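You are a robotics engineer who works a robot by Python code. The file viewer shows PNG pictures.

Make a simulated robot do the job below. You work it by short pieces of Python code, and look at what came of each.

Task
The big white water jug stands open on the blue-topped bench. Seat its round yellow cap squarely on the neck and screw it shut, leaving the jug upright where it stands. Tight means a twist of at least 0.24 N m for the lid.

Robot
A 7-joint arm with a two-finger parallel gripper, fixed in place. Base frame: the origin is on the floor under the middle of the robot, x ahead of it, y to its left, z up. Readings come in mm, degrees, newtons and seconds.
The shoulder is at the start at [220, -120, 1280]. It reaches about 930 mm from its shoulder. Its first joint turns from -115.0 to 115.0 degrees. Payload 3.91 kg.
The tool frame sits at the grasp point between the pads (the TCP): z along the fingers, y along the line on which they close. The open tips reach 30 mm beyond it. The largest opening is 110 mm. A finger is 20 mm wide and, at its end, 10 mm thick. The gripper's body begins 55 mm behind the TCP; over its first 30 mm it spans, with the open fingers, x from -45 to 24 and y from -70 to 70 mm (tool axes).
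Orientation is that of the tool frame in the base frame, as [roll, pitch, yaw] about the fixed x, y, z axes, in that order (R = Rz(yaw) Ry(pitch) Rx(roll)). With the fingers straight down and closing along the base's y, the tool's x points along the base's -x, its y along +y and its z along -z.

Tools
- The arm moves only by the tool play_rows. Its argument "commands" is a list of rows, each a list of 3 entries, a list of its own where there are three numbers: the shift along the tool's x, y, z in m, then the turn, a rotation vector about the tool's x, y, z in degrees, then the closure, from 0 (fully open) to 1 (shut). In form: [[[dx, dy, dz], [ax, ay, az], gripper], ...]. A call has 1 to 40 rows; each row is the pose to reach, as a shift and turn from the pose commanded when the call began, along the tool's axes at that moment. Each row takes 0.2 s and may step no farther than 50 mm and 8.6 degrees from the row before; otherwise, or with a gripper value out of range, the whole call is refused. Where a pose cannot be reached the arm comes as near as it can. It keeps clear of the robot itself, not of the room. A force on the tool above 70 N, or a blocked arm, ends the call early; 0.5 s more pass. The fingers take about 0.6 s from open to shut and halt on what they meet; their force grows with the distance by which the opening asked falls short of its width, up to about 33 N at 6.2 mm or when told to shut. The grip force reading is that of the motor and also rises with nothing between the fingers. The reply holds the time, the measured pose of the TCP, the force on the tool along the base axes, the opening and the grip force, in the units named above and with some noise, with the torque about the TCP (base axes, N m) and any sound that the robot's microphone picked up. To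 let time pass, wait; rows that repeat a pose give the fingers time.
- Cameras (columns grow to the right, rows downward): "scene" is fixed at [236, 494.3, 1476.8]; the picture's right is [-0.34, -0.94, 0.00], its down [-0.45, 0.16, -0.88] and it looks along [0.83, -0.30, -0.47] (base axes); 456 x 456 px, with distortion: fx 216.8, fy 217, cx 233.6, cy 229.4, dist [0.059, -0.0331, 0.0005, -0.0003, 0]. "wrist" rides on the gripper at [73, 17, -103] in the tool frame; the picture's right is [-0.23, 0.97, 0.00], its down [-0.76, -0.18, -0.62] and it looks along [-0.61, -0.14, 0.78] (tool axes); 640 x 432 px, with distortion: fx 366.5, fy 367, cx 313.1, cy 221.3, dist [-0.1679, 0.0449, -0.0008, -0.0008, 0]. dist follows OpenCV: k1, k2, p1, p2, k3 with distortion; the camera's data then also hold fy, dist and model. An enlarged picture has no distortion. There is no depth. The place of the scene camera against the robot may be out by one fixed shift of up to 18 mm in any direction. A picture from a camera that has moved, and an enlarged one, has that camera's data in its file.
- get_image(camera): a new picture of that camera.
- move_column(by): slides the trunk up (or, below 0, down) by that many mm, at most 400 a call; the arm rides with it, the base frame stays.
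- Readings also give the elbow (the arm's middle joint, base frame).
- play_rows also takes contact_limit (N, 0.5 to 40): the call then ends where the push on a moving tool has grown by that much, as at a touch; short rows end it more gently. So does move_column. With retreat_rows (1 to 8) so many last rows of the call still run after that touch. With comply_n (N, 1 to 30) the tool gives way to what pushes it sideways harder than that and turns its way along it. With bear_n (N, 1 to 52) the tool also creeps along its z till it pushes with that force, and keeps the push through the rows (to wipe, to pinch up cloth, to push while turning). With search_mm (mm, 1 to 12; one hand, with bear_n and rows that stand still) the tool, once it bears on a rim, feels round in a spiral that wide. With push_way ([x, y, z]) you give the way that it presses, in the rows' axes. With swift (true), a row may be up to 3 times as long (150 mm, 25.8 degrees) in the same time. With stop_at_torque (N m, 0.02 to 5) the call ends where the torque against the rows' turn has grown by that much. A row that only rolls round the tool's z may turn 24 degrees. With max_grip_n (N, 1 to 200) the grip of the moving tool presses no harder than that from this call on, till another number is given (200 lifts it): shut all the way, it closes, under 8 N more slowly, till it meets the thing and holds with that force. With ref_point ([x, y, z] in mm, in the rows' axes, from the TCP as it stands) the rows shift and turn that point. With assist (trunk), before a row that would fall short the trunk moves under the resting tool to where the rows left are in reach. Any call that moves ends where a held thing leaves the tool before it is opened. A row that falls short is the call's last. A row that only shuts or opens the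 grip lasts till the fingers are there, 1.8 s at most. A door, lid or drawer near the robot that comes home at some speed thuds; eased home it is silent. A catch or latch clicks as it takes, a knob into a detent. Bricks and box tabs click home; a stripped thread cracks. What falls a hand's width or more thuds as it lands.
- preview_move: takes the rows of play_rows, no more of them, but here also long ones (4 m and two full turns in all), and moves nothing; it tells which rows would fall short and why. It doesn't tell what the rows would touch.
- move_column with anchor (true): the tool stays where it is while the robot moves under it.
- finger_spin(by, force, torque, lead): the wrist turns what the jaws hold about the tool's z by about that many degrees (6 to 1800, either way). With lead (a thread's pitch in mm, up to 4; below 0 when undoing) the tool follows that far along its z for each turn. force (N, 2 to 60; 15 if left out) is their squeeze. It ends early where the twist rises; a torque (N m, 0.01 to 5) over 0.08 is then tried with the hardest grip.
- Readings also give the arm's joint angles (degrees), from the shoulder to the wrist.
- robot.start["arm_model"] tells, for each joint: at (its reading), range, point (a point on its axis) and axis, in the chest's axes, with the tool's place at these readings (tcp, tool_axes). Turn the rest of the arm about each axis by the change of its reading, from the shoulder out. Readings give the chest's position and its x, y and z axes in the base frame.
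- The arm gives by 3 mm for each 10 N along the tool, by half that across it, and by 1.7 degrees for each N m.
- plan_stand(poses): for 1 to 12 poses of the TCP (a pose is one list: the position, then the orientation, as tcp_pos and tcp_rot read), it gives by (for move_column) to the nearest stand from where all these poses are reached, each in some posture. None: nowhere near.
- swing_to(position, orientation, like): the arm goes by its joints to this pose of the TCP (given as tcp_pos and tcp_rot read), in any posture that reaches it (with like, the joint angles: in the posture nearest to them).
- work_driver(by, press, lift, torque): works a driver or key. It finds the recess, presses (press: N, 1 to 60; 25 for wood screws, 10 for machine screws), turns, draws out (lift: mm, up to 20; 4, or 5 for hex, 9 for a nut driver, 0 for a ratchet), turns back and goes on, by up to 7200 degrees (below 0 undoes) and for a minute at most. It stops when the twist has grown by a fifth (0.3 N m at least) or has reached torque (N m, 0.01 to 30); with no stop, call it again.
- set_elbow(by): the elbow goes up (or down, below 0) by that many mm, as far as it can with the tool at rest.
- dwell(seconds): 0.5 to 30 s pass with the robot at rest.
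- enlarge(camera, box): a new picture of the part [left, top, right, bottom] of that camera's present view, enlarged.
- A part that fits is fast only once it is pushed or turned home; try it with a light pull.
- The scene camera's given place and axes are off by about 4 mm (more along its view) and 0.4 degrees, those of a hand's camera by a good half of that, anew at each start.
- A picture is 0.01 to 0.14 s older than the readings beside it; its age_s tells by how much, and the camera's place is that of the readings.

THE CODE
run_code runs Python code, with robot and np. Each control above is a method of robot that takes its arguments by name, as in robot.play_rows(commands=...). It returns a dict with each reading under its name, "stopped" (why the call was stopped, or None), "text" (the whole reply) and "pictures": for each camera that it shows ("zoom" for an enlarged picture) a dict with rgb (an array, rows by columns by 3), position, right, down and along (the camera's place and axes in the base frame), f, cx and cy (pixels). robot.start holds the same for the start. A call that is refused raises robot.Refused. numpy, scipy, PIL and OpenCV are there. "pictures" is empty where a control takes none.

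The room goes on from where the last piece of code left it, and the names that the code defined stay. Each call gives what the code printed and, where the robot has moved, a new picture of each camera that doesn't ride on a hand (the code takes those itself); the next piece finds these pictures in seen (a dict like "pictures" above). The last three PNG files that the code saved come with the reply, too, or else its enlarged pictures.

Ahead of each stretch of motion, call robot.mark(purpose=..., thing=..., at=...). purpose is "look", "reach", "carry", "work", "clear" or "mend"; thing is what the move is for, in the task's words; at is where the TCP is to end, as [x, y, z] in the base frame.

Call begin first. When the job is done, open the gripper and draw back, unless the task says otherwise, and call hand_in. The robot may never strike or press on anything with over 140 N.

Request:
begin()

```text
The code runs in /workdir/runs/start0.
time_s: 0.0
tcp_pos: [360.2, 320.1, 1319.3]
tcp_rot: [-179.9, 0.0, 179.9]
wrist_force: [-0.2, -0.3, 0.5]
moment: [0.0, 0.01, 0.01]
width: 109.7
grip_force: 0.0
joint angles: [-67.9, 15.7, 5.4, 100.0, -1.6, 64.4, 73.8]
elbow: [270.6, 11.0, 1637.3]
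trunk travel left (down, up): [-855.0, 135.0]
chest position: [220.2, -0.3, 1278.8]
chest axes: [[1.0, 0.0004, -0.0006], [-0.0004, 1.0, 0.0], [0.0006, 0.0, 1.0]]
at 0 s; pictures: scene
```

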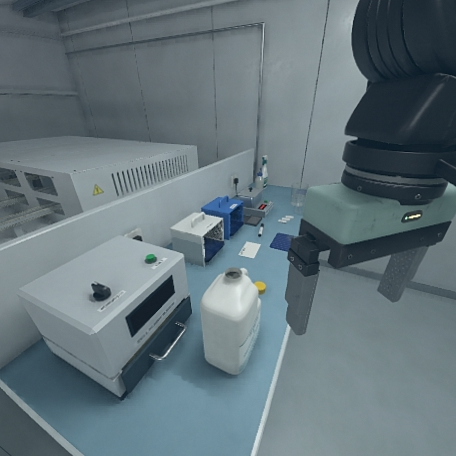

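```python
from PIL import Image
import json
print({k:(v if k!='pictures' else list(v.keys())) for k,v in robot.start.items()})
z=robot.enlarge(camera="scene",box=[180,250,310,380])
print(z['text'])
Image.fromarray(z['pictures']['zoom']['rgb']).save('z1.png')
print({k:v for k,v in z['pictures']['zoom'].items() if k!='rgb'}, z['pictures']['zoom']['rgb'].shape)
z2=robot.enlarge(camera="scene",box=[210,245,286,321])
Image.fromarray(z2['pictures']['zoom']['rgb']).save('z2.png')
w=robot.get_image(camera="wrist")
Image.fromarray(w['pictures']['wrist']['rgb']).save('w.png')
print({k:v for k,v in w['pictures']['wrist'].items() if k!='rgb'})
```

```text
{'stopped': None, 'text': 'time_s: 0.0\ntcp_pos: [360.2, 320.1, 1319.3]\ntcp_rot: [-179.9, 0.0, 179.9]\nwrist_force: [-0.2, -0.3, 0.5]\nmoment: [0.0, 0.01, 0.01]\nwidth: 109.7\ngrip_force: 0.0\njoint angles: [-67.9, 15.7, 5.4, 100.0, -1.6, 64.4, 73.8]\nelbow: [270.6, 11.0, 1637.3]\ntrunk travel left (down, up): [-855.0, 135.0]\nchest position: [220.2, -0.3, 1278.8]\nchest axes: [[1.0, 0.0004, -0.0006], [-0.0004, 1.0, 0.0], [0.0006, 0.0, 1.0]]', 'time_s': 0.0, 'tcp_pos': [360.2, 320.1, 1319.3], 'tcp_rot': [-179.9, 0.0, 179.9], 'wrist_force': [-0.2, -0.3, 0.5], 'moment': [0.0, 0.01, 0.01], 'width': 109.7, 'grip_force': 0.0, 'joint angles': [-67.9, 15.7, 5.4, 100.0, -1.6, 64.4, 73.8], 'elbow': [270.6, 11.0, 1637.3], 'trunk travel left (down, up)': [-855.0, 135.0], 'chest position': [220.2, -0.3, 1278.8], 'chest axes': [[1.0, 0.0004, -0.0006], [-0.0004, 1.0, 0.0], [0.0006, 0.0, 1.0]], 'pictures': ['scene', 'wrist'], 'arm_model': {'at': [-67.94, 15.7, 5.38, 99.95, -1.62, 64.41, 73.82], 'range': [[-112.0, 112.0], [-18.0, 155.0], [-147.0, 147.0], [2.0, 147.0], [-164.0, 164.0], [-115.0, 115.0], [-172.0, 172.0]], 'point': [[-0.7, -120.0, -99.7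], [-0.7, -120.1, 0.3], [10.8, -91.3, 110.6], [48.2, 10.8, 357.5], [81.1, 120.0, 345.0], [139.0, 319.4, 245.7], [139.0, 319.4, 175.7]], 'axis': [[0.0006, 0.0, -1.0], [-0.9268, 0.3756, -0.0005], [0.1011, 0.2508, 0.9627], [-0.9566, 0.2903, 0.0248], [0.2516, 0.8662, -0.4316], [-0.9604, 0.2787, -0.0006], [0.0007, 0.0001, -1.0]], 'slides': [False, False, False, False, False, False, False], 'tcp': [139.1, 319.4, 40.7], 'tool_axes': [[-1.0, 0.0, -0.0007], [0.0, 1.0, 0.0001], [0.0007, 0.0001, -1.0]]}}
3.53 times; it has an f, cx and cy of its own
{'position': array([ 236. ,  494.3, 1476.8]), 'right': array([-0.3415, -0.9399,  0.    ]), 'down': array([-0.4452,  0.1618, -0.8807]), 'along': array([ 0.8277, -0.3008, -0.4737]), 'f': 765.2, 'cx': 188.2, 'cy': -68.1, 'age_s': 0.09} (456, 456, 3)
{'position': array([ 287.7,  336. , 1422.7]), 'right': array([ 2.282e-01,  9.736e-01, -9.000e-04]), 'down': array([ 0.7621, -0.178 ,  0.6225]), 'along': array([ 0.6059, -0.1428, -0.7827]), 'f': 366.5, 'cx': 313.1, 'cy': 221.3, 'fy': 367.0, 'dist': array([-0.1679,  0.0449, -0.0008, -0.0008,  0.    ]), 'model': 'radial', 'age_s': 0.037}
at 0 s; pictures: z1.png, z2.png, w.png
```

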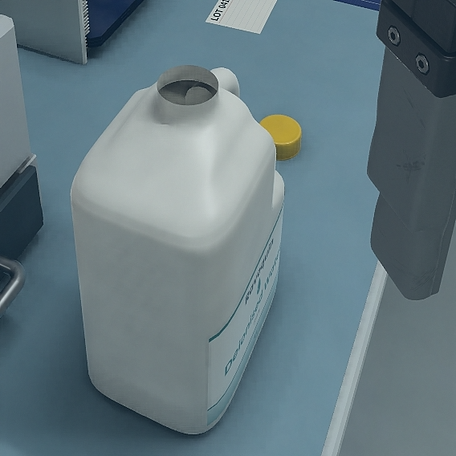

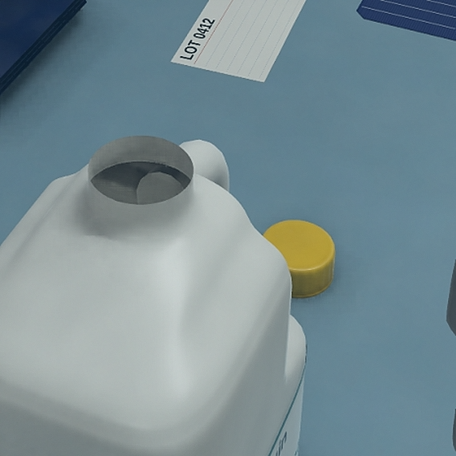

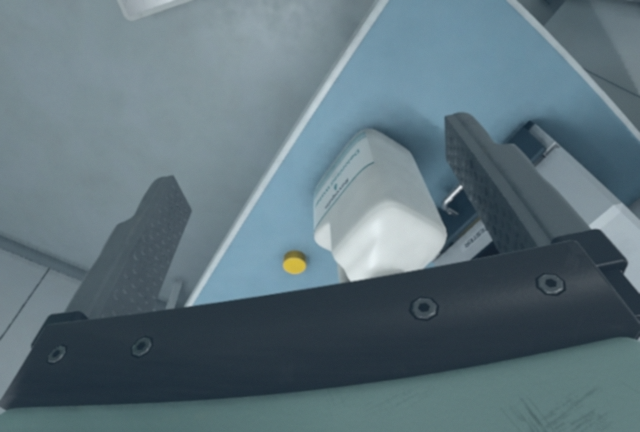

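```python
import cv2
from scipy.spatial.transform import Rotation as Rot
def meta(p): return {k:v for k,v in p.items() if k!='rgb'}
def ray(p,u,v):
    fx=p['f']; fy=p.get('fy',fx)
    if 'dist' in p and p['dist'] is not None:
        K=np.array([[fx,0,p['cx']],[0,fy,p['cy']],[0,0,1.]])
        x,y=cv2.undistortPointsIter(np.array([[[u,v]]],float),K,np.array(p['dist'],float),None,None,(3,100,1e-9))[0,0]
    else:
        x=(u-p['cx'])/fx;y=(v-p['cy'])/fy
    d=x*np.array(p['right'])+y*np.array(p['down'])+np.array(p['along'])
    return np.array(p['position'],float),d/np.linalg.norm(d)
def proj(p,X):
    X=np.atleast_2d(X)-np.array(p['position'])
    M=np.array([p['right'],p['down'],p['along']])
    c=X@M.T
    x=c[:,0]/c[:,2];y=c[:,1]/c[:,2]
    if 'dist' in p and p['dist'] is not None:
        k1,k2,p1,p2,k3=p['dist'];r2=x*x+y*y
        s=1+k1*r2+k2*r2**2+k3*r2**3
        x,y=x*s+2*p1*x*y+p2*(r2+2*x*x),y*s+p1*(r2+2*y*y)+2*p2*x*y
    return np.c_[p['f']*x+p['cx'],p.get('fy',p['f'])*y+p['cy']]
def tri(rays):
    A=np.zeros((3,3));b=np.zeros(3)
    for o,d in rays:
        P=np.eye(3)-np.outer(d,d);A+=P;b+=P@o
    X=np.linalg.solve(A,b)
    return X,[np.linalg.norm(np.cross(X-o,d)) for o,d in rays]
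def onz(p,u,v,z):
    o,d=ray(p,u,v);return o+d*(z-o[2])/d[2]
Z1=z['pictures']['zoom'];Z2=z2['pictures']['zoom'];W0=w['pictures']['wrist']
wz=robot.enlarge(camera="wrist",box=[260,110,460,310]);WZ=wz['pictures']['zoom']
Image.fromarray(WZ['rgb']).save('wz.png');print(meta(WZ),WZ['rgb'].shape, meta(Z2))
print(tri([ray(Z2,299,244),ray(W0,294,265)]))
z3=robot.enlarge(camera="scene",box=[130,140,330,340]);Z3=z3['pictures']['zoom']
Image.fromarray(Z3['rgb']).resize((912,912),Image.LANCZOS).save('z3.png')
```

```text
{'position': array([ 287.7,  336. , 1422.7]), 'right': array([ 2.282e-01,  9.736e-01, -9.000e-04]), 'down': array([ 0.7621, -0.178 ,  0.6225]), 'along': array([ 0.6059, -0.1428, -0.7827]), 'f': 766.1, 'cx': 215.9, 'cy': 242.5, 'age_s': 0.037} (435, 640, 3) {'position': array([ 236. ,  494.3, 1476.8]), 'right': array([-0.3415, -0.9399,  0.    ]), 'down': array([-0.4452,  0.1618, -0.8807]), 'along': array([ 0.8277, -0.3008, -0.4737]), 'f': 1305.3, 'cx': 141.7, 'cy': -91.6, 'age_s': 0.09}
(array([830.23066443, 165.49102436, 859.74494753]), [np.float64(1.3691115943949523), np.float64(1.369111594395239)])
at 0 s; pictures: wz.png, z3.png
```

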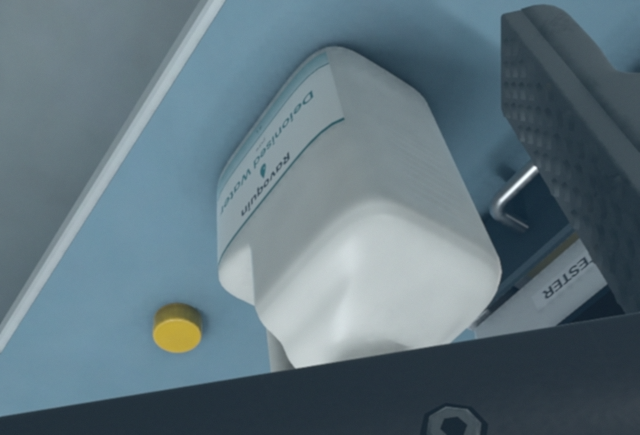

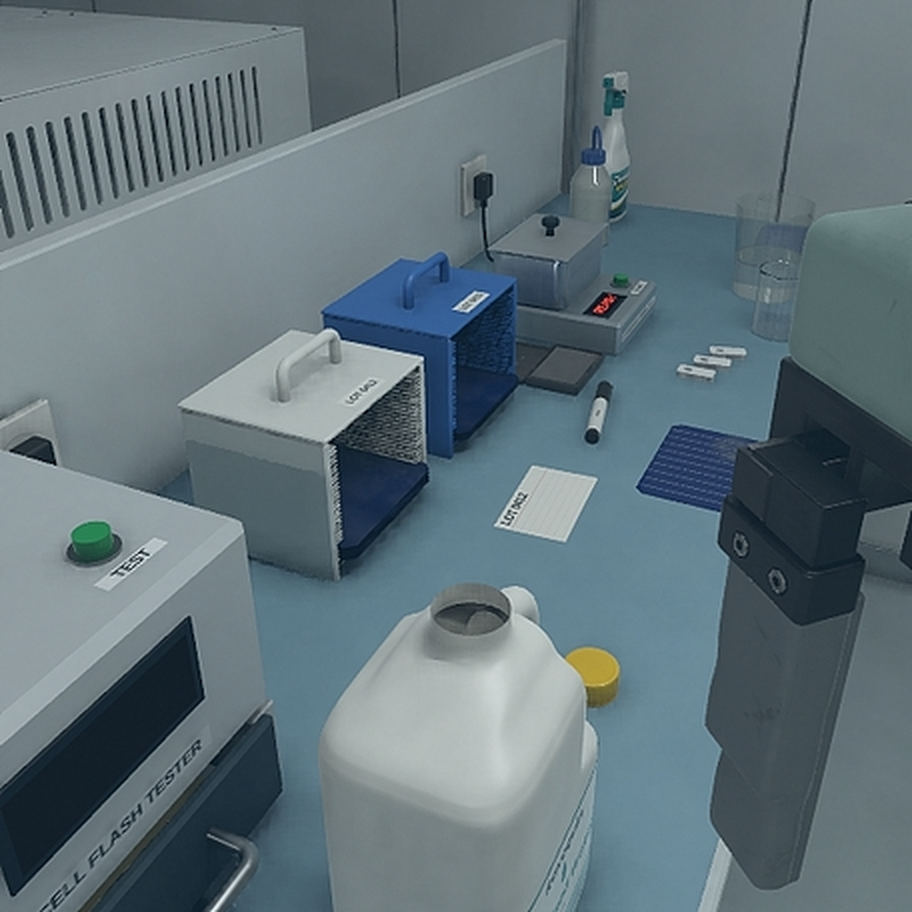

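```python
for uv in [(90,388),(203,436),(275,290)]:
    print(onz(Z1,*uv,835).round())
print('bench edge',onz(Z1,325,450,835).round(),onz(Z1,380,265,835).round())
print('bench edge w',onz(WZ,210,0,835).round(),onz(WZ,0,328,835).round())
print(tri([ray(Z1,200,435),ray(WZ,335,46)]))
for uv in [(335,46),(425,95),(220,175)]:
    print(onz(WZ,*uv,835).round())
def RR(rpy): return Rot.from_euler('xyz',rpy,degrees=True)
def down(yaw): return RR([180,0,yaw])
last=robot.start
def rows_for(poses,p0,R0):
    rows=[]
    for p,R,g in poses:
        rows.append([(R0.inv().apply(np.array(p)-p0)/1000).tolist(),(R0.inv()*R).as_rotvec(degrees=True).tolist(),float(g)])
    return rows
def ease(n):
    t=np.arange(1,n+1)/n
    return 0.5-0.5*np.cos(np.pi*t)
def show(r):
    print(r['text'])
p0=np.array(last['tcp_pos']);R0=RR(last['tcp_rot'])
P1=np.array([600,285,1240.])
poses=[(p0+(P1-p0)*s,down(180+10*s),0.0) for s in ease(10)]
rows=rows_for(poses,p0,R0)
print(robot.preview_move(commands=rows)['text'])
print(robot.plan_stand(poses=[[830,165,868,180,0,200],[635,349,1140,180,0,20],[635,349,1220,180,0,20]])['text'])
```

```text
[626. 440. 835.]
[557. 365. 835.]
[657. 254. 835.]
bench edge [515. 279. 835.] [647. 145. 835.]
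bench edge w [505. 280. 835.] [804. -24. 835.]
(array([557.80781341, 368.85227872, 844.33580659]), [np.float64(3.1976586171028725), np.float64(3.197658617102735)])
[566. 370. 835.]
[627. 438. 835.]
[667. 250. 835.]
every row is in reach
by: -100.0
at 0 s; pictures: scene
```

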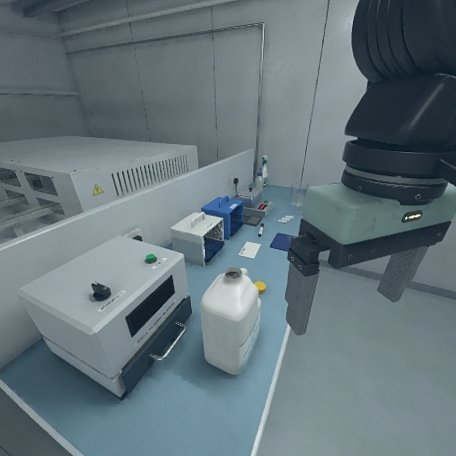

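```python
P1=np.array([600,280,1245.])
poses=[(p0+(P1-p0)*s,down(180+15*s),0.15*s) for s in ease(9)]
robot.mark(purpose="reach",thing="yellow cap",at=[830,165,868])
last=robot.play_rows(commands=rows_for(poses,p0,R0));show(last)
W1=robot.get_image(camera="wrist")['pictures']['wrist']
Image.fromarray(W1['rgb']).save('w.png');print(meta(W1))
```

```text
time_s: 3.0
tcp_pos: [597.8, 279.5, 1245.0]
tcp_rot: [179.8, 0.1, -164.9]
wrist_force: [-0.2, -0.3, 0.0]
moment: [0.03, 0.0, -0.04]
width: 95.3
grip_force: 0.1
joint angles: [-44.4, 32.2, 3.2, 87.1, -1.8, 60.5, 32.9]
elbow: [385.3, 44.9, 1582.5]
joints allow a turn about the tool's z of: [160.0, -240.0]
trunk travel left (down, up): [-855.0, 135.0]
chest position: [220.6, -0.3, 1278.8]
chest axes: [[1.0, 0.0, -0.0009], [0.0, 1.0, 0.0], [0.0009, 0.0, 1.0]]
{'position': array([ 524.4,  277.2, 1348.7]), 'right': array([-0.0353,  0.9994,  0.0044]), 'down': array([0.7813, 0.0248, 0.6238]), 'along': array([ 0.6233,  0.0255, -0.7816]), 'f': 366.5, 'cx': 313.1, 'cy': 221.3, 'fy': 367.0, 'dist': array([-0.1679,  0.0449, -0.0008, -0.0008,  0.    ]), 'model': 'radial', 'age_s': 0.051}
at 3 s; pictures: scene, w.png
```

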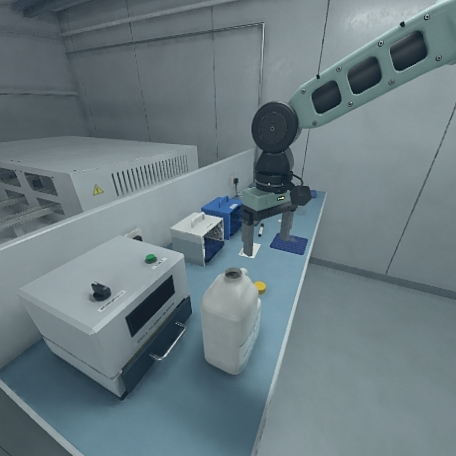

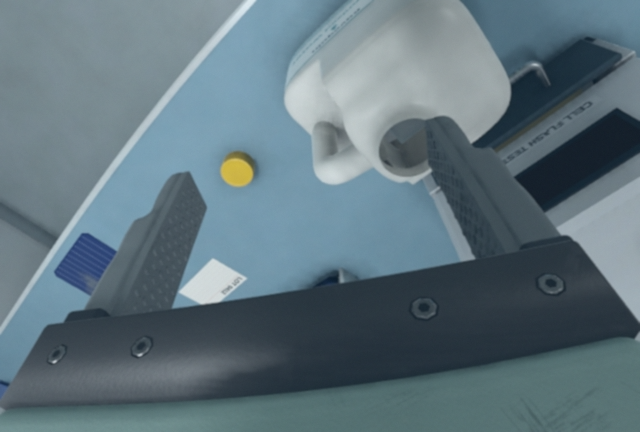

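```python
def zoom(cam,box,name=None,scale=1):
    p=robot.enlarge(camera=cam,box=box)['pictures']['zoom']
    if name:
        im=Image.fromarray(p['rgb'])
        if scale!=1: im=im.resize((int(im.width*scale),int(im.height*scale)),Image.BICUBIC)
        im.save(name)
    return p
N1=zoom("wrist",[345,110,465,191],'a.png')
C1=zoom("wrist",[185,134,291,206],'b.png')
SN=zoom("scene",[214,255,254,295],'c.png',2)
for p in (N1,C1,SN): print(meta(p),p['rgb'].shape)
```

```text
{'position': array([ 524.4,  277.2, 1348.7]), 'right': array([-0.0353,  0.9994,  0.0044]), 'down': array([0.7813, 0.0248, 0.6238]), 'along': array([ 0.6233,  0.0255, -0.7816]), 'f': 1844.5, 'cx': -161.0, 'cy': 586.5, 'age_s': 0.051} (435, 640, 3)
{'position': array([ 524.4,  277.2, 1348.7]), 'right': array([-0.0353,  0.9994,  0.0044]), 'down': array([0.7813, 0.0248, 0.6238]), 'along': array([ 0.6233,  0.0255, -0.7816]), 'f': 2136.8, 'cx': 768.7, 'cy': 523.5, 'age_s': 0.051} (435, 640, 3)
{'position': array([ 236. ,  494.3, 1476.8]), 'right': array([-0.3415, -0.9399,  0.    ]), 'down': array([-0.4452,  0.1618, -0.8807]), 'along': array([ 0.8277, -0.3008, -0.4737]), 'f': 2476.0, 'cx': 222.8, 'cy': -289.8, 'age_s': 0.105} (456, 456, 3)
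at 3 s; pictures: a.png, b.png, c.png
```

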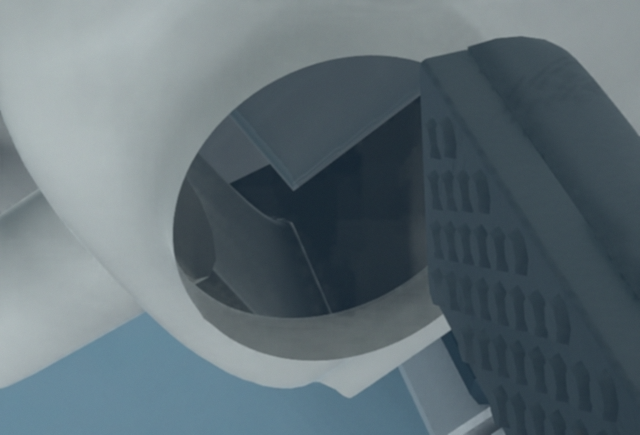

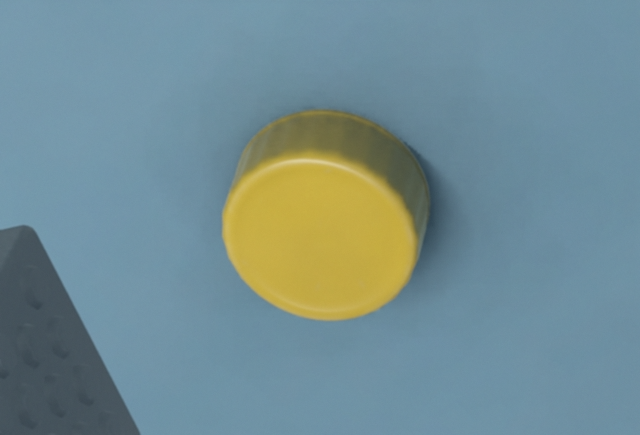

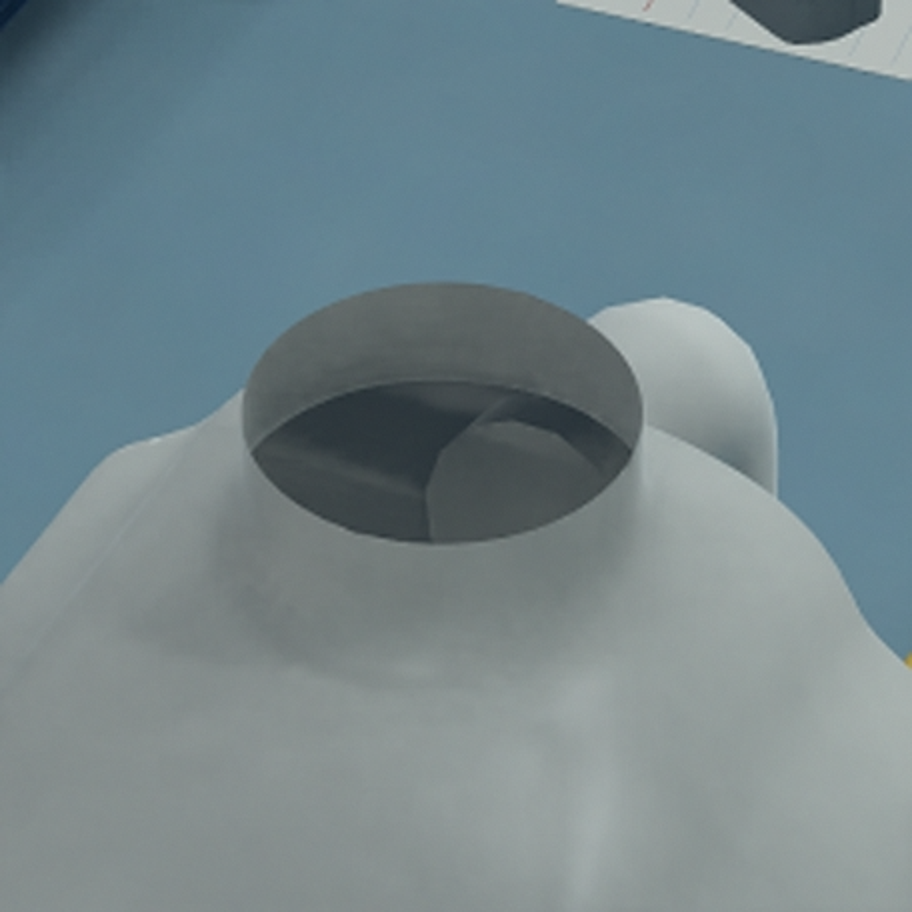

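```python
from scipy.optimize import least_squares
def circ_on_z(p,pts,z):
    X=np.array([onz(p,u,v,z)[:2] for u,v in pts])
    f=lambda q: np.linalg.norm(X-q[:2],axis=1)-q[2]
    s=least_squares(f,[*X.mean(0),20]);return s.x.round(2),np.abs(s.fun).max().round(2)
n1=[(173,235),(182,180),(232,111),(300,68),(370,55),(418,61),(181,275),(220,330),(270,354),(320,360),(380,349),(435,319)]
sn=[((u+.5)/2-.5,(v+.5)/2-.5) for u,v in [(243,412),(443,282),(643,412),(443,544),(252,452),(633,452),(590,323),(300,320)]]
for zz in (1110,1120,1130,1140,1150):
    print(zz,circ_on_z(N1,n1,zz),circ_on_z(SN,sn,zz))
print(tri([ray(C1,320,236),ray(WZ,177,335)]))
print(tri([ray(C1,320,236),ray(Z2,299,244)]))
print(tri([ray(C1,320,236),ray(WZ,177,335),ray(Z2,299,244)]))
c1=[(223,225),(240,275),(280,309),(330,320),(380,307),(410,275),(417,245),(310,152),(250,170),(380,178)]
for zz in (850,860,870): print(zz,circ_on_z(C1,c1,zz))
```

```text
1110 (array([644.77, 354.35,  23.95]), np.float64(0.17)) (array([653.65, 342.93,  22.9 ]), np.float64(0.18))
1120 (array([639.72, 351.12,  22.95]), np.float64(0.16)) (array([642.26, 347.05,  22.27]), np.float64(0.18))
1130 (array([634.68, 347.89,  21.95]), np.float64(0.15)) (array([630.87, 351.18,  21.65]), np.float64(0.17))
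1140 (array([629.64, 344.66,  20.94]), np.float64(0.15)) (array([619.49, 355.31,  21.02]), np.float64(0.17))
1150 (array([624.6 , 341.42,  19.94]), np.float64(0.14)) (array([608.1 , 359.43,  20.4 ]), np.float64(0.16))
(array([798.75593537, 178.03218054, 896.07059302]), [np.float64(1.1312000807325373), np.float64(1.131200080732544)])
(array([810.12411371, 175.61250843, 878.28652267]), [np.float64(0.4701537988002135), np.float64(0.4701537988003243)])
(array([808.86557351, 175.434525  , 881.93785776]), [np.float64(1.2469020426209936), np.float64(3.3145035592133696), np.float64(2.2246455402665215)])
850 (array([827.7 , 169.01,  26.03]), np.float64(0.39))
860 (array([821.61, 171.18,  25.51]), np.float64(0.38))
870 (array([815.53, 173.35,  24.99]), np.float64(0.37))
at 3 s; pictures: none, as the robot has not moved
```

```python
def cur(): return np.array(last['tcp_pos']),RR(last['tcp_rot'])
def bez(P,s):
    P=[np.array(p,float) for p in P]
    while len(P)>1: P=[a+(b-a)*s for a,b in zip(P[:-1],P[1:])]
    return P[0]
def trap(n,r=3):
    v=np.minimum(1,np.minimum(np.arange(1,n+1),np.arange(n,0,-1))/r)
    return np.cumsum(v)/v.sum()
p0,R0=cur()
P2=np.array([814,172,1105.])
poses=[(bez([p0,[790,180,1245],P2],s),down(195+120*s),0.15+0.13*s) for s in trap(17)]
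rows=rows_for(poses,p0,R0)
pv=robot.preview_move(commands=rows)['text'];print(pv)
if 'every row' in pv:
    robot.mark(purpose="reach",thing="yellow cap",at=[812,174,885])
    last=robot.play_rows(commands=rows);show(last)
    W2=robot.get_image(camera="wrist")['pictures']['wrist']
    Image.fromarray(W2['rgb']).save('w.png')
    u,v=proj(W2,[812,174,875])[0]
    C2=zoom("wrist",[int(u-75),max(0,int(v-50)),int(u+75),max(0,int(v-50))+101],'b.png')
```

```text
every row is in reach
time_s: 7.2
tcp_pos: [816.5, 172.4, 1106.9]
tcp_rot: [179.9, 0.3, -45.0]
wrist_force: [-0.9, 1.2, 0.5]
moment: [-0.02, -0.01, -0.01]
width: 78.8
grip_force: 0.0
joint angles: [-14.6, 61.8, 25.5, 59.1, -24.8, 64.2, -96.0]
elbow: [555.1, -18.4, 1430.3]
joints allow a turn about the tool's z of: [300.0, -90.0]
trunk travel left (down, up): [-855.0, 135.0]
chest position: [221.6, -0.7, 1279.3]
chest axes: [[1.0, 0.0, -0.0012], [0.0, 1.0, 0.0001], [0.0012, -0.0001, 1.0]]
at 7 s; pictures: scene, w.png, b.png
```

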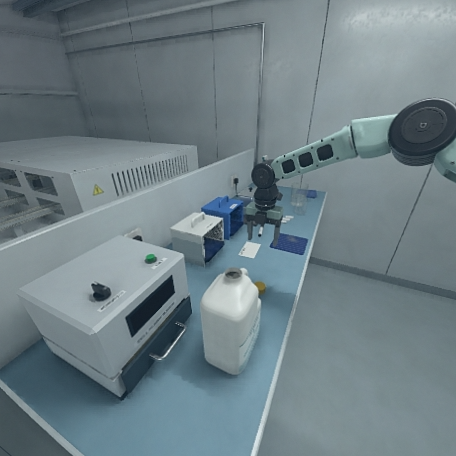

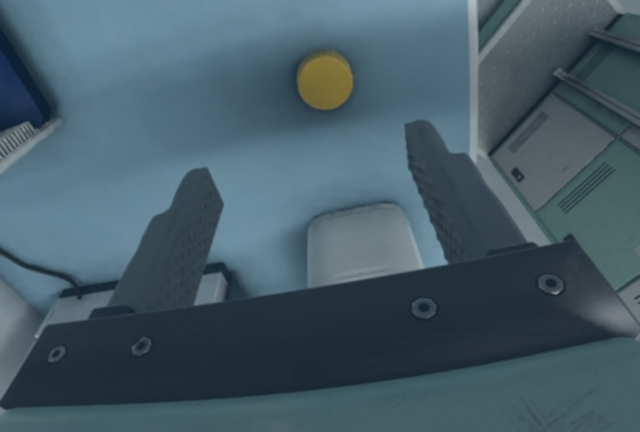

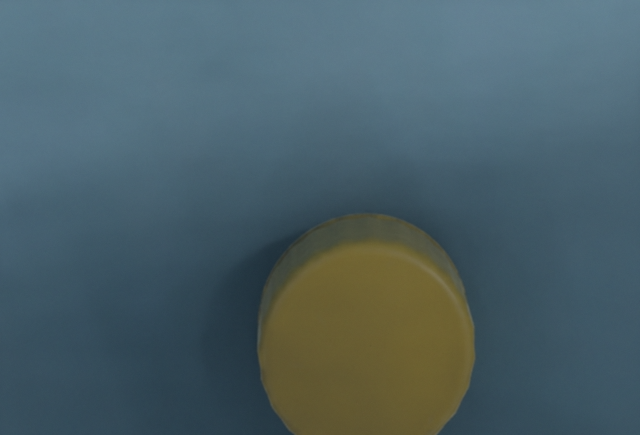

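```python
C2=zoom("wrist",[270,43,380,117],'a.png')
print(tri([ray(C1,320,236),ray(W2,325,83)]))
robot.mark(purpose="reach",thing="yellow cap",at=[808,178,890])
last=robot.move_column(by=-130);show(last)
W3=robot.get_image(camera="wrist")['pictures']['wrist']
Image.fromarray(W3['rgb']).save('w.png')
def yellow(p):
    h=cv2.cvtColor(p['rgb'],cv2.COLOR_RGB2HSV)
    m=((h[...,0]>15)&(h[...,0]<45)&(h[...,1]>70)).astype(np.uint8)
    n,l,s,c=cv2.connectedComponentsWithStats(m);i=1+np.argmax(s[1:,4]);return s[i],c[i]
s,c=yellow(W3);print(s,c)
u,v=c
C3=zoom("wrist",[int(u-90),int(v-61),int(u+90),int(v+61)],'b.png')
```

```text
(array([793.61502439, 182.71470537, 906.38179235]), [np.float64(1.5961427398914076), np.float64(1.5961427398913741)])
time_s: 9.5
tcp_pos: [814.2, 171.9, 977.8]
tcp_rot: [179.9, 0.3, -45.0]
wrist_force: [0.9, -0.8, -1.5]
moment: [0.0, -0.01, -0.03]
width: 78.8
grip_force: 0.1
joint angles: [-14.8, 61.5, 25.0, 59.3, -24.3, 64.0, -96.2]
elbow: [559.7, -16.3, 1302.2]
trunk travel left (down, up): [-725.0, 265.0]
chest position: [220.8, 1.2, 1149.3]
chest axes: [[1.0, 0.0, -0.0012], [0.0, 1.0, 0.0001], [0.0012, -0.0001, 1.0]]
[ 292  109   83   83 5239] [332.63027295 152.14258446]
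at 9 s; pictures: scene, a.png, w.png, b.png
```

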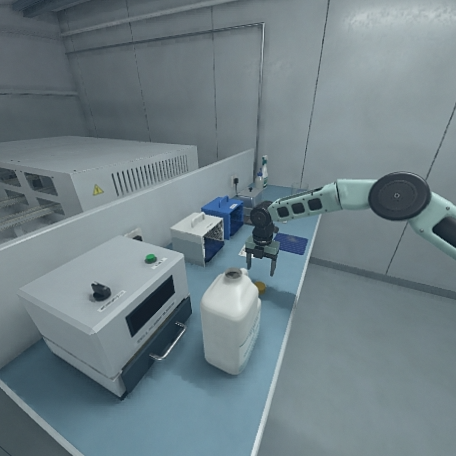

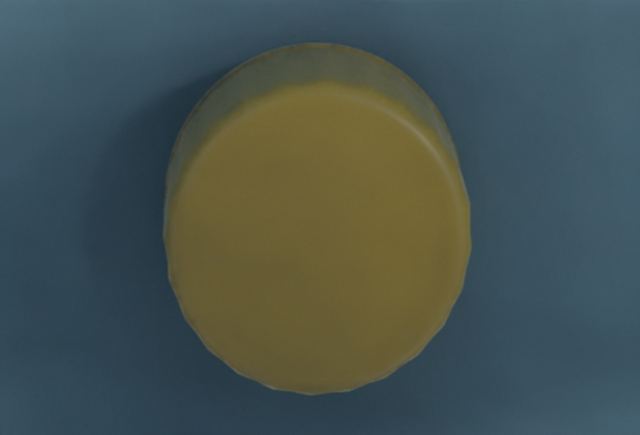

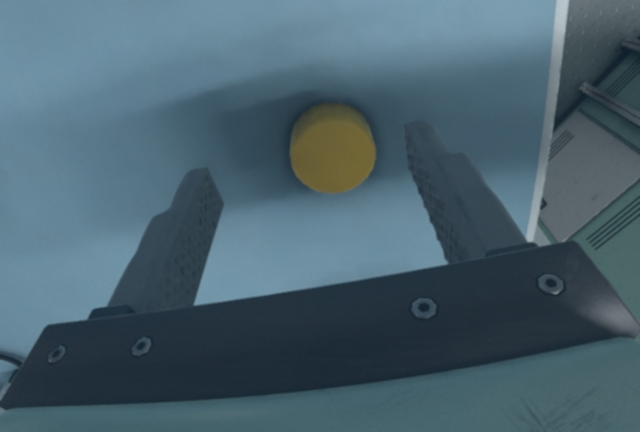

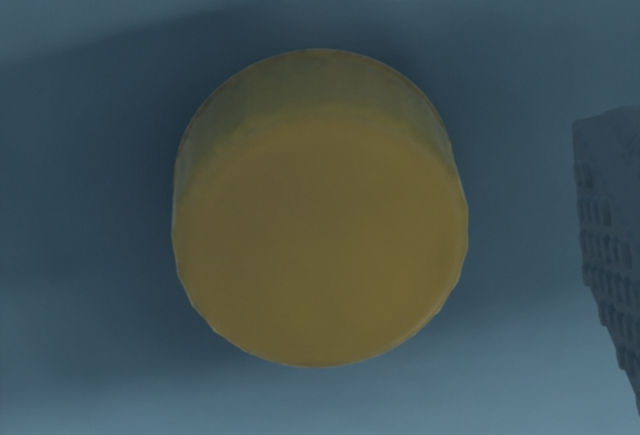

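```python
from scipy.spatial import ConvexHull
def ymask(p):
    a=p['rgb'].astype(float)
    q=(a[...,0]-a[...,2])/(a.sum(2)+1)
    q=cv2.GaussianBlur(q,(0,0),1)
    m=(q>-0.03).astype(np.uint8)
    h=(q>0.1)
    n,l,s,c=cv2.connectedComponentsWithStats(m)
    i=np.bincount(l[h]).argmax()
    cs,_=cv2.findContours((l==i).astype(np.uint8),cv2.RETR_EXTERNAL,cv2.CHAIN_APPROX_NONE)
    c=cs[0][:,0,:].astype(float)
    return c[np.linspace(0,len(c)-1,60).astype(int)]
th=np.linspace(0,2*np.pi,120,endpoint=False)
def ring(x,y,z,r): return np.c_[x+r*np.cos(th),y+r*np.sin(th),np.full_like(th,z)]
def cylpts(q):
    x,y,z,r,h=q
    return np.vstack([ring(x,y,z,r-2),ring(x,y,z-0.6,r-0.6),ring(x,y,z-2,r),ring(x,y,z-h,r)])
def sil(p,X,pts):
    H=ConvexHull(proj(p,X));d=(pts@H.equations[:,:2].T+H.equations[:,2]).max(1)
    return d/p['f']*np.linalg.norm(X.mean(0)-p['position'])
V={'WZ':WZ,'C1':C1,'C2':C2,'C3':C3}
PT={k:ymask(v) for k,v in V.items()}
for ks in (['C2','C3'],['C1','C3'],['C1','C2'],['WZ','C3'],['WZ','C1','C2','C3']):
    s=least_squares(lambda q:np.concatenate([sil(V[k],cylpts(q),PT[k]) for k in ks]),[795,182,903,23,24])
    print(ks,s.x.round(1),np.sqrt((s.fun**2).mean()).round(2))
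capq=s.x
for k in V:
    s=least_squares(lambda q:sil(V[k],cylpts([q[0],q[1],capq[2],q[2],q[3]]),PT[k]),[795,182,23,24]);print(k,s.x.round(1),np.sqrt((s.fun**2).mean()).round(2))
print(onz(Z2,299,244,capq[2]))
print(meta(W2)['position'],C2['position'],W3['position'],C3['position'])
```

```text
['C2', 'C3'] [792.7 186.8 898.9  24.   23.2] 0.32
['C1', 'C3'] [794.9 182.1 907.1  23.2  23. ] 1.2
['C1', 'C2'] [793.7 182.7 909.3  23.1  23.5] 1.26
['WZ', 'C3'] [794.  181.1 905.9  23.1  23.5] 2.35
['WZ', 'C1', 'C2', 'C3'] [793.9 182.  907.   23.2  23.3] 2.08
WZ [790.4 178.8  23.3  22.4] 0.41
C1 [793.9 180.9  23.4  22.5] 0.11
C2 [794.  184.6  23.2  22.4] 0.15
C3 [795.8 183.3  23.1  21.6] 0.13
[782.95836259 191.17720915 907.0137457 ]
[ 855.2  108.4 1209.3] [ 855.2  108.4 1209.3] [ 855.5  108.1 1079.6] [ 855.5  108.1 1079.6]
at 9 s; pictures: none, as the robot has not moved
```

```python
p0,R0=cur()
PG=np.array([794.5,183,923.])
poses=[(bez([p0,[795,183,965],PG],s),down(315),0.28+0.1*s) for s in ease(7)]
robot.mark(purpose="reach",thing="yellow cap",at=PG.tolist())
last=robot.play_rows(commands=rows_for(poses,p0,R0));show(last)
W4=robot.get_image(camera="wrist")['pictures']['wrist']
Image.fromarray(W4['rgb']).save('w.png')
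s,c=yellow(W4);u,v=c
C4=zoom("wrist",[int(u-130),int(v-88),int(u+130),int(v+88)],'b.png')
S4=zoom("scene",[232,255,292,315],'c.png',2)
V['C4']=C4;PT['C4']=ymask(C4)
for ks in (['C2','C4'],['C3','C4'],['C1','C4'],['C1','C2','C3','C4']):
    s=least_squares(lambda q:np.concatenate([sil(V[k],cylpts(q),PT[k]) for k in ks]),[795,182,903,23,24])
    print(ks,s.x.round(1),np.sqrt((s.fun**2).mean()).round(2))
```

```text
time_s: 11.2
tcp_pos: [796.1, 183.3, 921.4]
tcp_rot: [179.8, 0.0, -45.1]
wrist_force: [-0.5, 0.3, 0.1]
moment: [0.0, 0.0, -0.02]
width: 68.6
grip_force: 0.0
joint angles: [-16.3, 64.0, 23.5, 64.3, -25.7, 56.6, -92.8]
elbow: [558.7, -6.4, 1284.1]
joints allow a turn about the tool's z of: [300.0, -90.0]
trunk travel left (down, up): [-725.0, 265.0]
chest position: [220.8, 1.2, 1149.3]
chest axes: [[1.0, 0.0, -0.0012], [0.0, 1.0, 0.0001], [0.0012, -0.0001, 1.0]]
['C2', 'C4'] [793.1 185.9 902.4  23.6  24.2] 0.25
['C3', 'C4'] [793.8 185.5 902.7  23.6  23.4] 0.34
['C1', 'C4'] [794.4 181.9 907.9  22.9  23.9] 0.99
['C1', 'C2', 'C3', 'C4'] [794.6 183.  907.5  23.1  22.8] 1.17
at 11 s; pictures: scene, w.png, b.png, c.png
```

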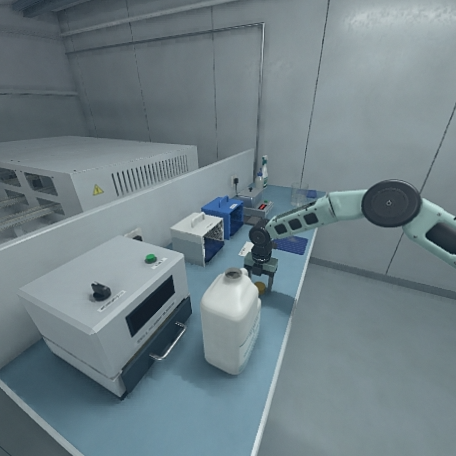

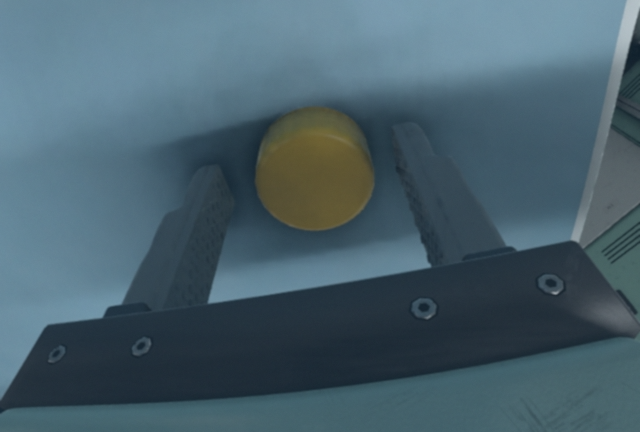

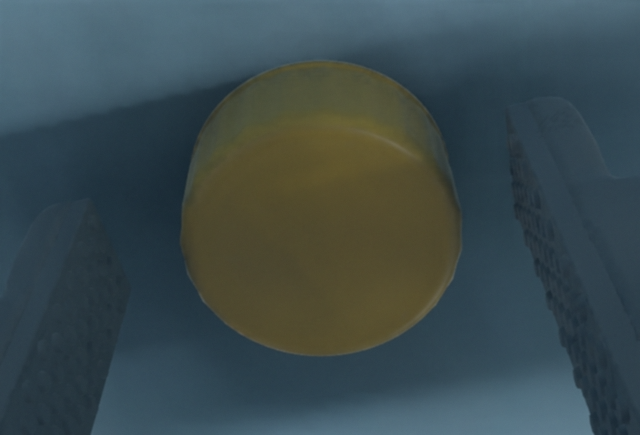

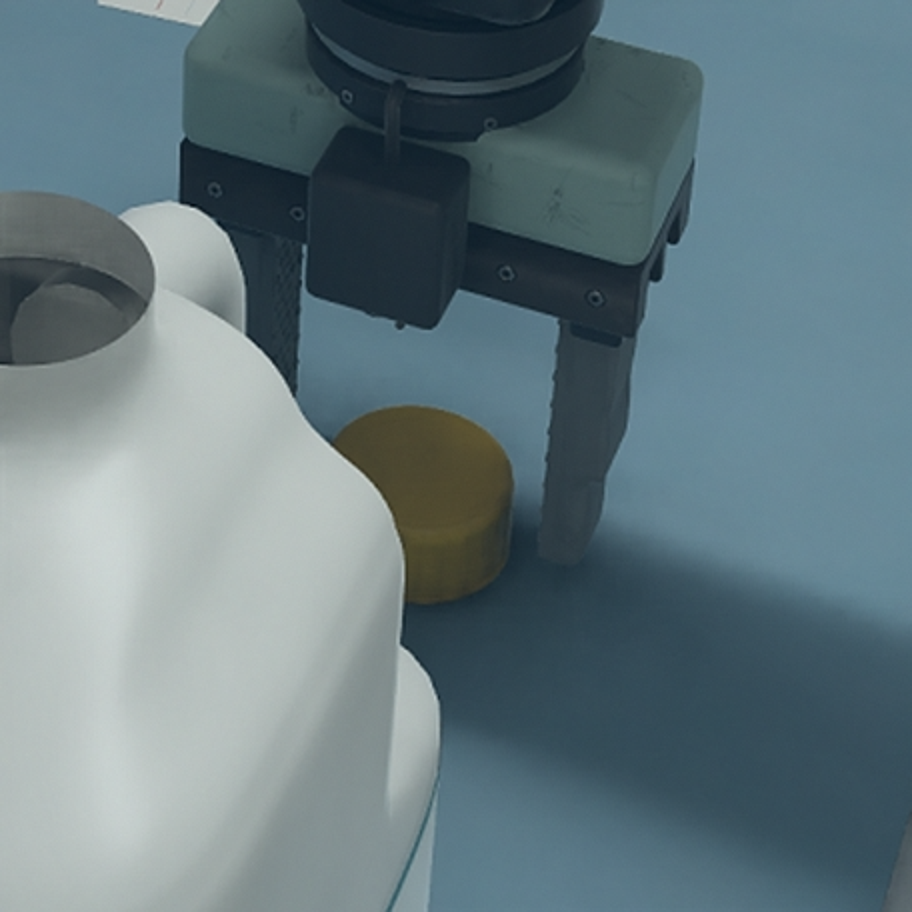

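```python
def corr(p,e):
    M=np.array([p['right'],p['down'],p['along']]).T
    q=dict(p);q['position']=np.array(p['position'])+M@e[:3]
    M2=M@Rot.from_rotvec(e[3:],degrees=True).as_matrix()
    q['right'],q['down'],q['along']=M2.T
    return q
def resid(q):
    e=q[5:11]
    r=[sil(corr(V[k],e),cylpts(q[:5]),PT[k])/np.sqrt(60)*1.7/sg for k,sg in [('WZ',1.0),('C1',0.7),('C2',0.5),('C3',0.35),('C4',0.3)]]
    return np.concatenate(r+[e[:3]/np.array([2,2,3]),e[3:]/0.25])
s=least_squares(resid,[795,182,903,23,24]+[0]*6);print(s.x.round(2),np.sqrt(np.diag(np.linalg.inv(s.jac.T@s.jac))).round(2),s.cost)
E=s.x[5:]
F4=zoom("wrist",[150,70,480,293])
p,R=cur()
im=cv2.resize(np.clip(F4['rgb']*1.7,0,255).astype(np.uint8),None,fx=2,fy=2,interpolation=cv2.INTER_CUBIC)
for cam,col in ((F4,(255,0,0)),(corr(F4,E),(0,255,0))):
  for sy in(-1,1):
    for sx in (-10,0,10):
        for zz in (30,15,0,-15):
            u,v=proj(cam,p+R.apply([sx,sy*34.3,zz]))[0]
            cv2.circle(im,(int(2*u+.5),int(2*v+.5)),2,col,-1)
Image.fromarray(im).save('a.png')
```

```text
[ 7.9373e+02  1.8216e+02  9.0347e+02  2.3630e+01  2.3400e+01  1.2800e+00
 -1.5800e+00 -2.8200e+00  3.0000e-02  1.7000e-01 -2.1000e-01] [0.62 0.65 2.68 0.25 1.21 0.91 1.69 2.29 0.1  0.12 0.17] 6.82939112477819
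at 11 s; pictures: a.png
```

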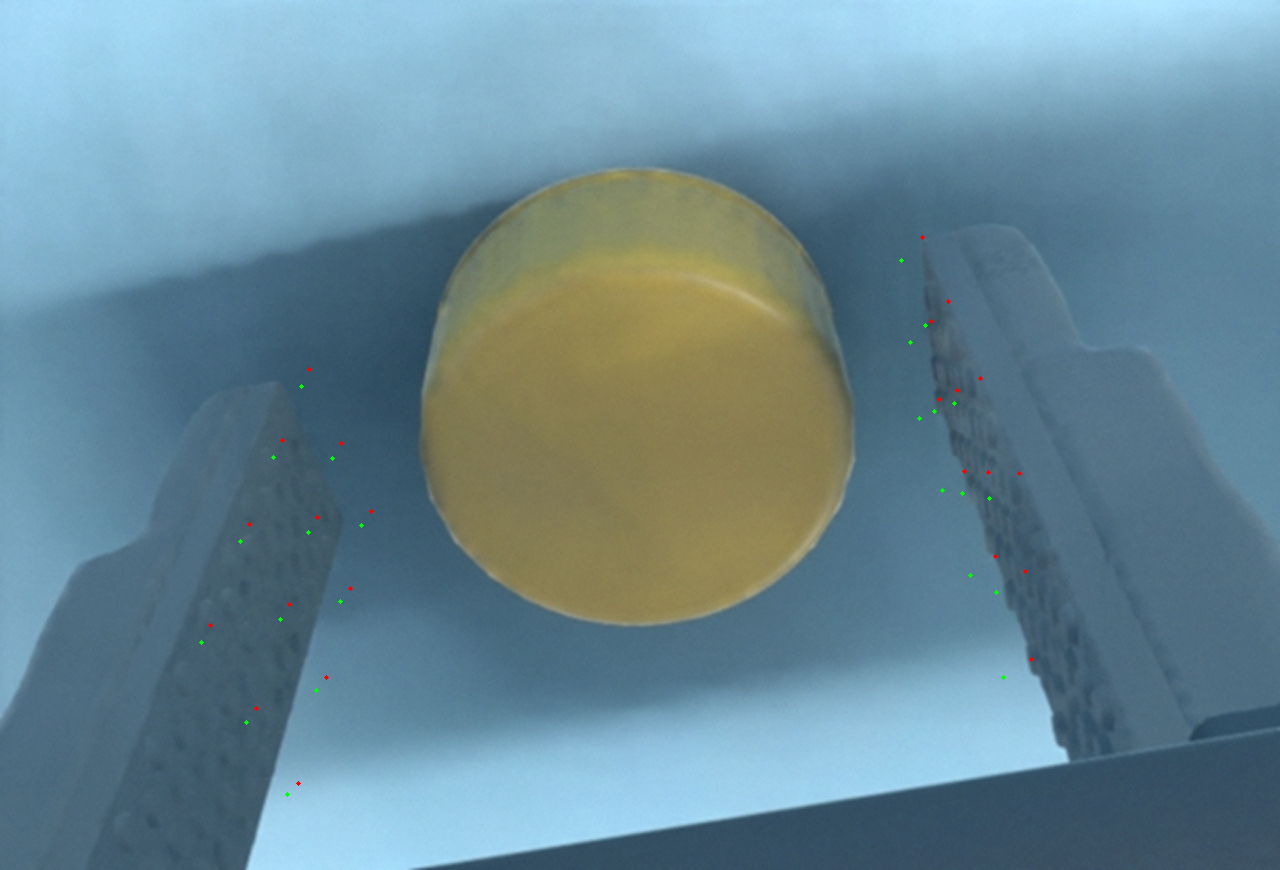

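```python
p,R=cur()
M=np.array([F4['right'],F4['down'],F4['along']]).T
camT=R.inv().apply(F4['position']-p);camM=R.inv().as_matrix()@M;print(camT,camM.T.round(3))
def intool(pic):
    q=dict(pic);q['position']=camT;q['right'],q['down'],q['along']=camM.T;return q
FF=[(F4,68.6,-1,10,(138.8,190.8)),(F4,68.6,-1,-10,(171,257)),(F4,68.6,1,10,(460.8,119.8)),(N1,95.3,1,10,(421,61)),(N1,95.3,1,-10,(431,300)),(C1,95.3,-1,10,(31,225)),(C3,78.8,1,10,(573,120)),(WZ,109.7,1,10,(501,14)),(WZ,109.7,1,-10,(502,115))]
def fres(e,g,hw):
    r=[]
    for pic,wd,sy,sx,uv in FF:
        c=corr(intool(pic),e)
        r+=list((proj(c,[np.sign(sx)*hw,sy*(wd/2+g),30])[0]-uv)/pic['f']*150)
    return np.array(r)
s=least_squares(lambda q:np.r_[resid(q[:11]),fres(q[5:11],q[11],q[12])/0.5],[795,182,903,23,24]+[0]*6+[1,10])
np.set_printoptions(suppress=True,linewidth=150)
print(s.x.round(2),np.sqrt(np.diag(np.linalg.inv(s.jac.T@s.jac))).round(2),s.cost)
E=s.x[5:11];print(fres(E,*s.x[11:]).round(2));capq=s.x[:5]
s2=least_squares(lambda q:sil(corr(C4,E),cylpts([q[0],q[1],q[2],capq[3],q[3]]),PT['C4']),[795,182,903,24]);print(s2.x, R.inv().apply(s2.x[:3]-p))
```

```text
[  73.21641714   17.98039917 -103.03786444] [[-0.229  0.973  0.002]
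 [-0.763 -0.179 -0.621]
 [-0.604 -0.144  0.784]]
[793.35 182.7  904.71  23.49  23.22   1.24  -0.26  -2.14   0.1    0.18  -0.13   2.48  10.27] [0.37 0.47 1.23 0.23 1.21 0.31 0.32 1.76 0.09 0.07 0.13 0.54 0.23] 12.158837109928323
[ 0.01 -0.37 -0.02  0.84  0.4   0.12  0.19  0.11  0.07 -0.41 -0.11 -0.53  0.26  0.19 -0.39  0.43 -0.53 -0.16]
[793.02356748 183.08653594 904.52664095  24.17146655] [-2.02036116  2.27092471 16.8813889 ]
at 11 s; pictures: none, as the robot has not moved
```

```python
robot.mark(purpose="reach",thing="yellow cap",at=[793.3,182.9,917])
d=np.array([-1.7,2.2,4.3])/1000
rows=[[(d*0.6).tolist(),[0,0,0],0.42],[d.tolist(),[0,0,0],0.48],[d.tolist(),[0,0,0],0.56],[d.tolist(),[0,0,0],1.0]]
last=robot.play_rows(commands=rows);show(last)
C5=zoom("wrist",[180,85,450,267],'b.png')
def capintool(pic):
    c=corr(intool(pic),E);pts=ymask(pic)
    def f(q):
        X=cylpts([0,0,0,capq[3],q[3]]);X[:,2]*=-1
        return sil(c,X+q[:3],pts)
    s=least_squares(f,[0,0,12,23.5],loss='soft_l1',f_scale=0.2);return s.x.round(2),np.sqrt((s.fun**2).mean()).round(2)
print(capintool(C5))
```

```text
time_s: 12.9
tcp_pos: [793.7, 183.9, 916.5]
tcp_rot: [-180.0, -0.5, -45.2]
wrist_force: [-0.2, 1.6, 0.1]
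mean force: [-0.01, -0.15, 0.21]
moment: [-0.01, 0.01, -0.02]
width: 46.2
grip_force: 32.5
joint angles: [-16.5, 63.9, 23.2, 65.3, -25.9, 55.5, -92.3]
elbow: [557.4, -5.9, 1286.2]
joints allow a turn about the tool's z of: [310.0, -90.0]
trunk travel left (down, up): [-725.0, 265.0]
chest position: [220.8, 1.2, 1149.3]
chest axes: [[1.0, 0.0, -0.0012], [0.0, 1.0, 0.0001], [0.0012, -0.0001, 1.0]]
(array([-0.64, -0.18, 13.41, 25.57]), np.float64(0.55))
at 13 s; pictures: scene, b.png
```

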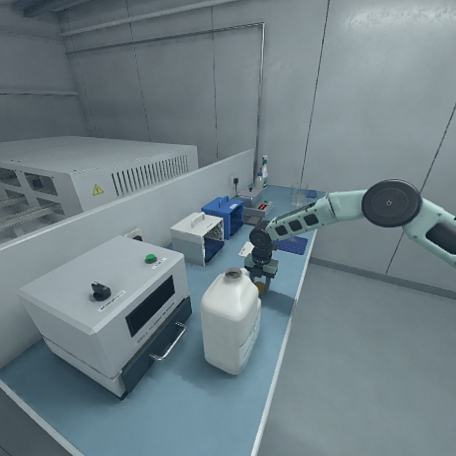

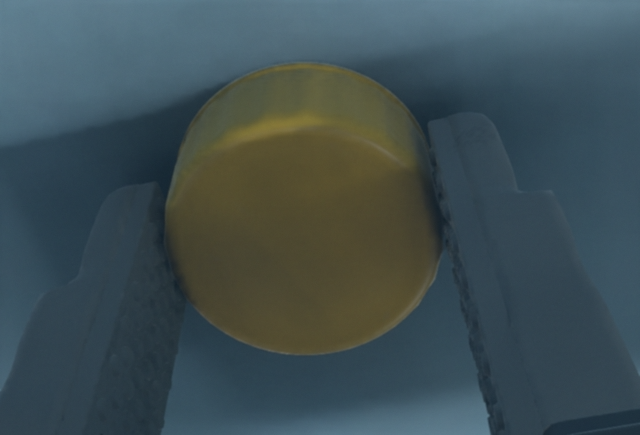

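```python
p0,R0=cur()
P3=np.array([630,345,1250.])
poses=[(bez([p0,[794,184,1150],[765,212,1262],P3],s),down(315+72*s),1.0) for s in trap(18,4)]
rows=rows_for(poses,p0,R0)
print(max(np.linalg.norm(np.diff([[0,0,0]]+[r[0] for r in rows],axis=0),axis=1)))
pv=robot.preview_move(commands=rows)['text'];print(pv)
if 'every row' in pv:
    robot.mark(purpose="carry",thing="yellow cap",at=[630,345,1170])
    last=robot.play_rows(commands=rows);show(last)
    W6=robot.get_image(camera="wrist")['pictures']['wrist']
    Image.fromarray(W6['rgb']).save('w.png')
    N6=zoom("wrist",[230,50,410,172],'b.png',2)
    S6=zoom("scene",[188,200,288,300],'c.png',2)
```

```text
0.04029003752372065
every row is in reach
time_s: 16.9
tcp_pos: [629.5, 343.8, 1249.6]
tcp_rot: [179.9, 0.2, 27.2]
wrist_force: [0.4, -1.3, -0.3]
moment: [0.03, 0.0, 0.03]
width: 46.2
grip_force: 33.0
joint angles: [-31.8, 45.7, 42.6, 47.8, -29.1, 94.7, -145.2]
elbow: [453.8, 55.0, 1396.0]
joints allow a turn about the tool's z of: [340.0, -30.0]
trunk travel left (down, up): [-725.0, 265.0]
chest position: [220.5, 1.4, 1149.3]
chest axes: [[1.0, -0.0001, -0.001], [0.0001, 1.0, -0.0001], [0.001, 0.0001, 1.0]]
at 17 s; pictures: scene, w.png, b.png, c.png
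```

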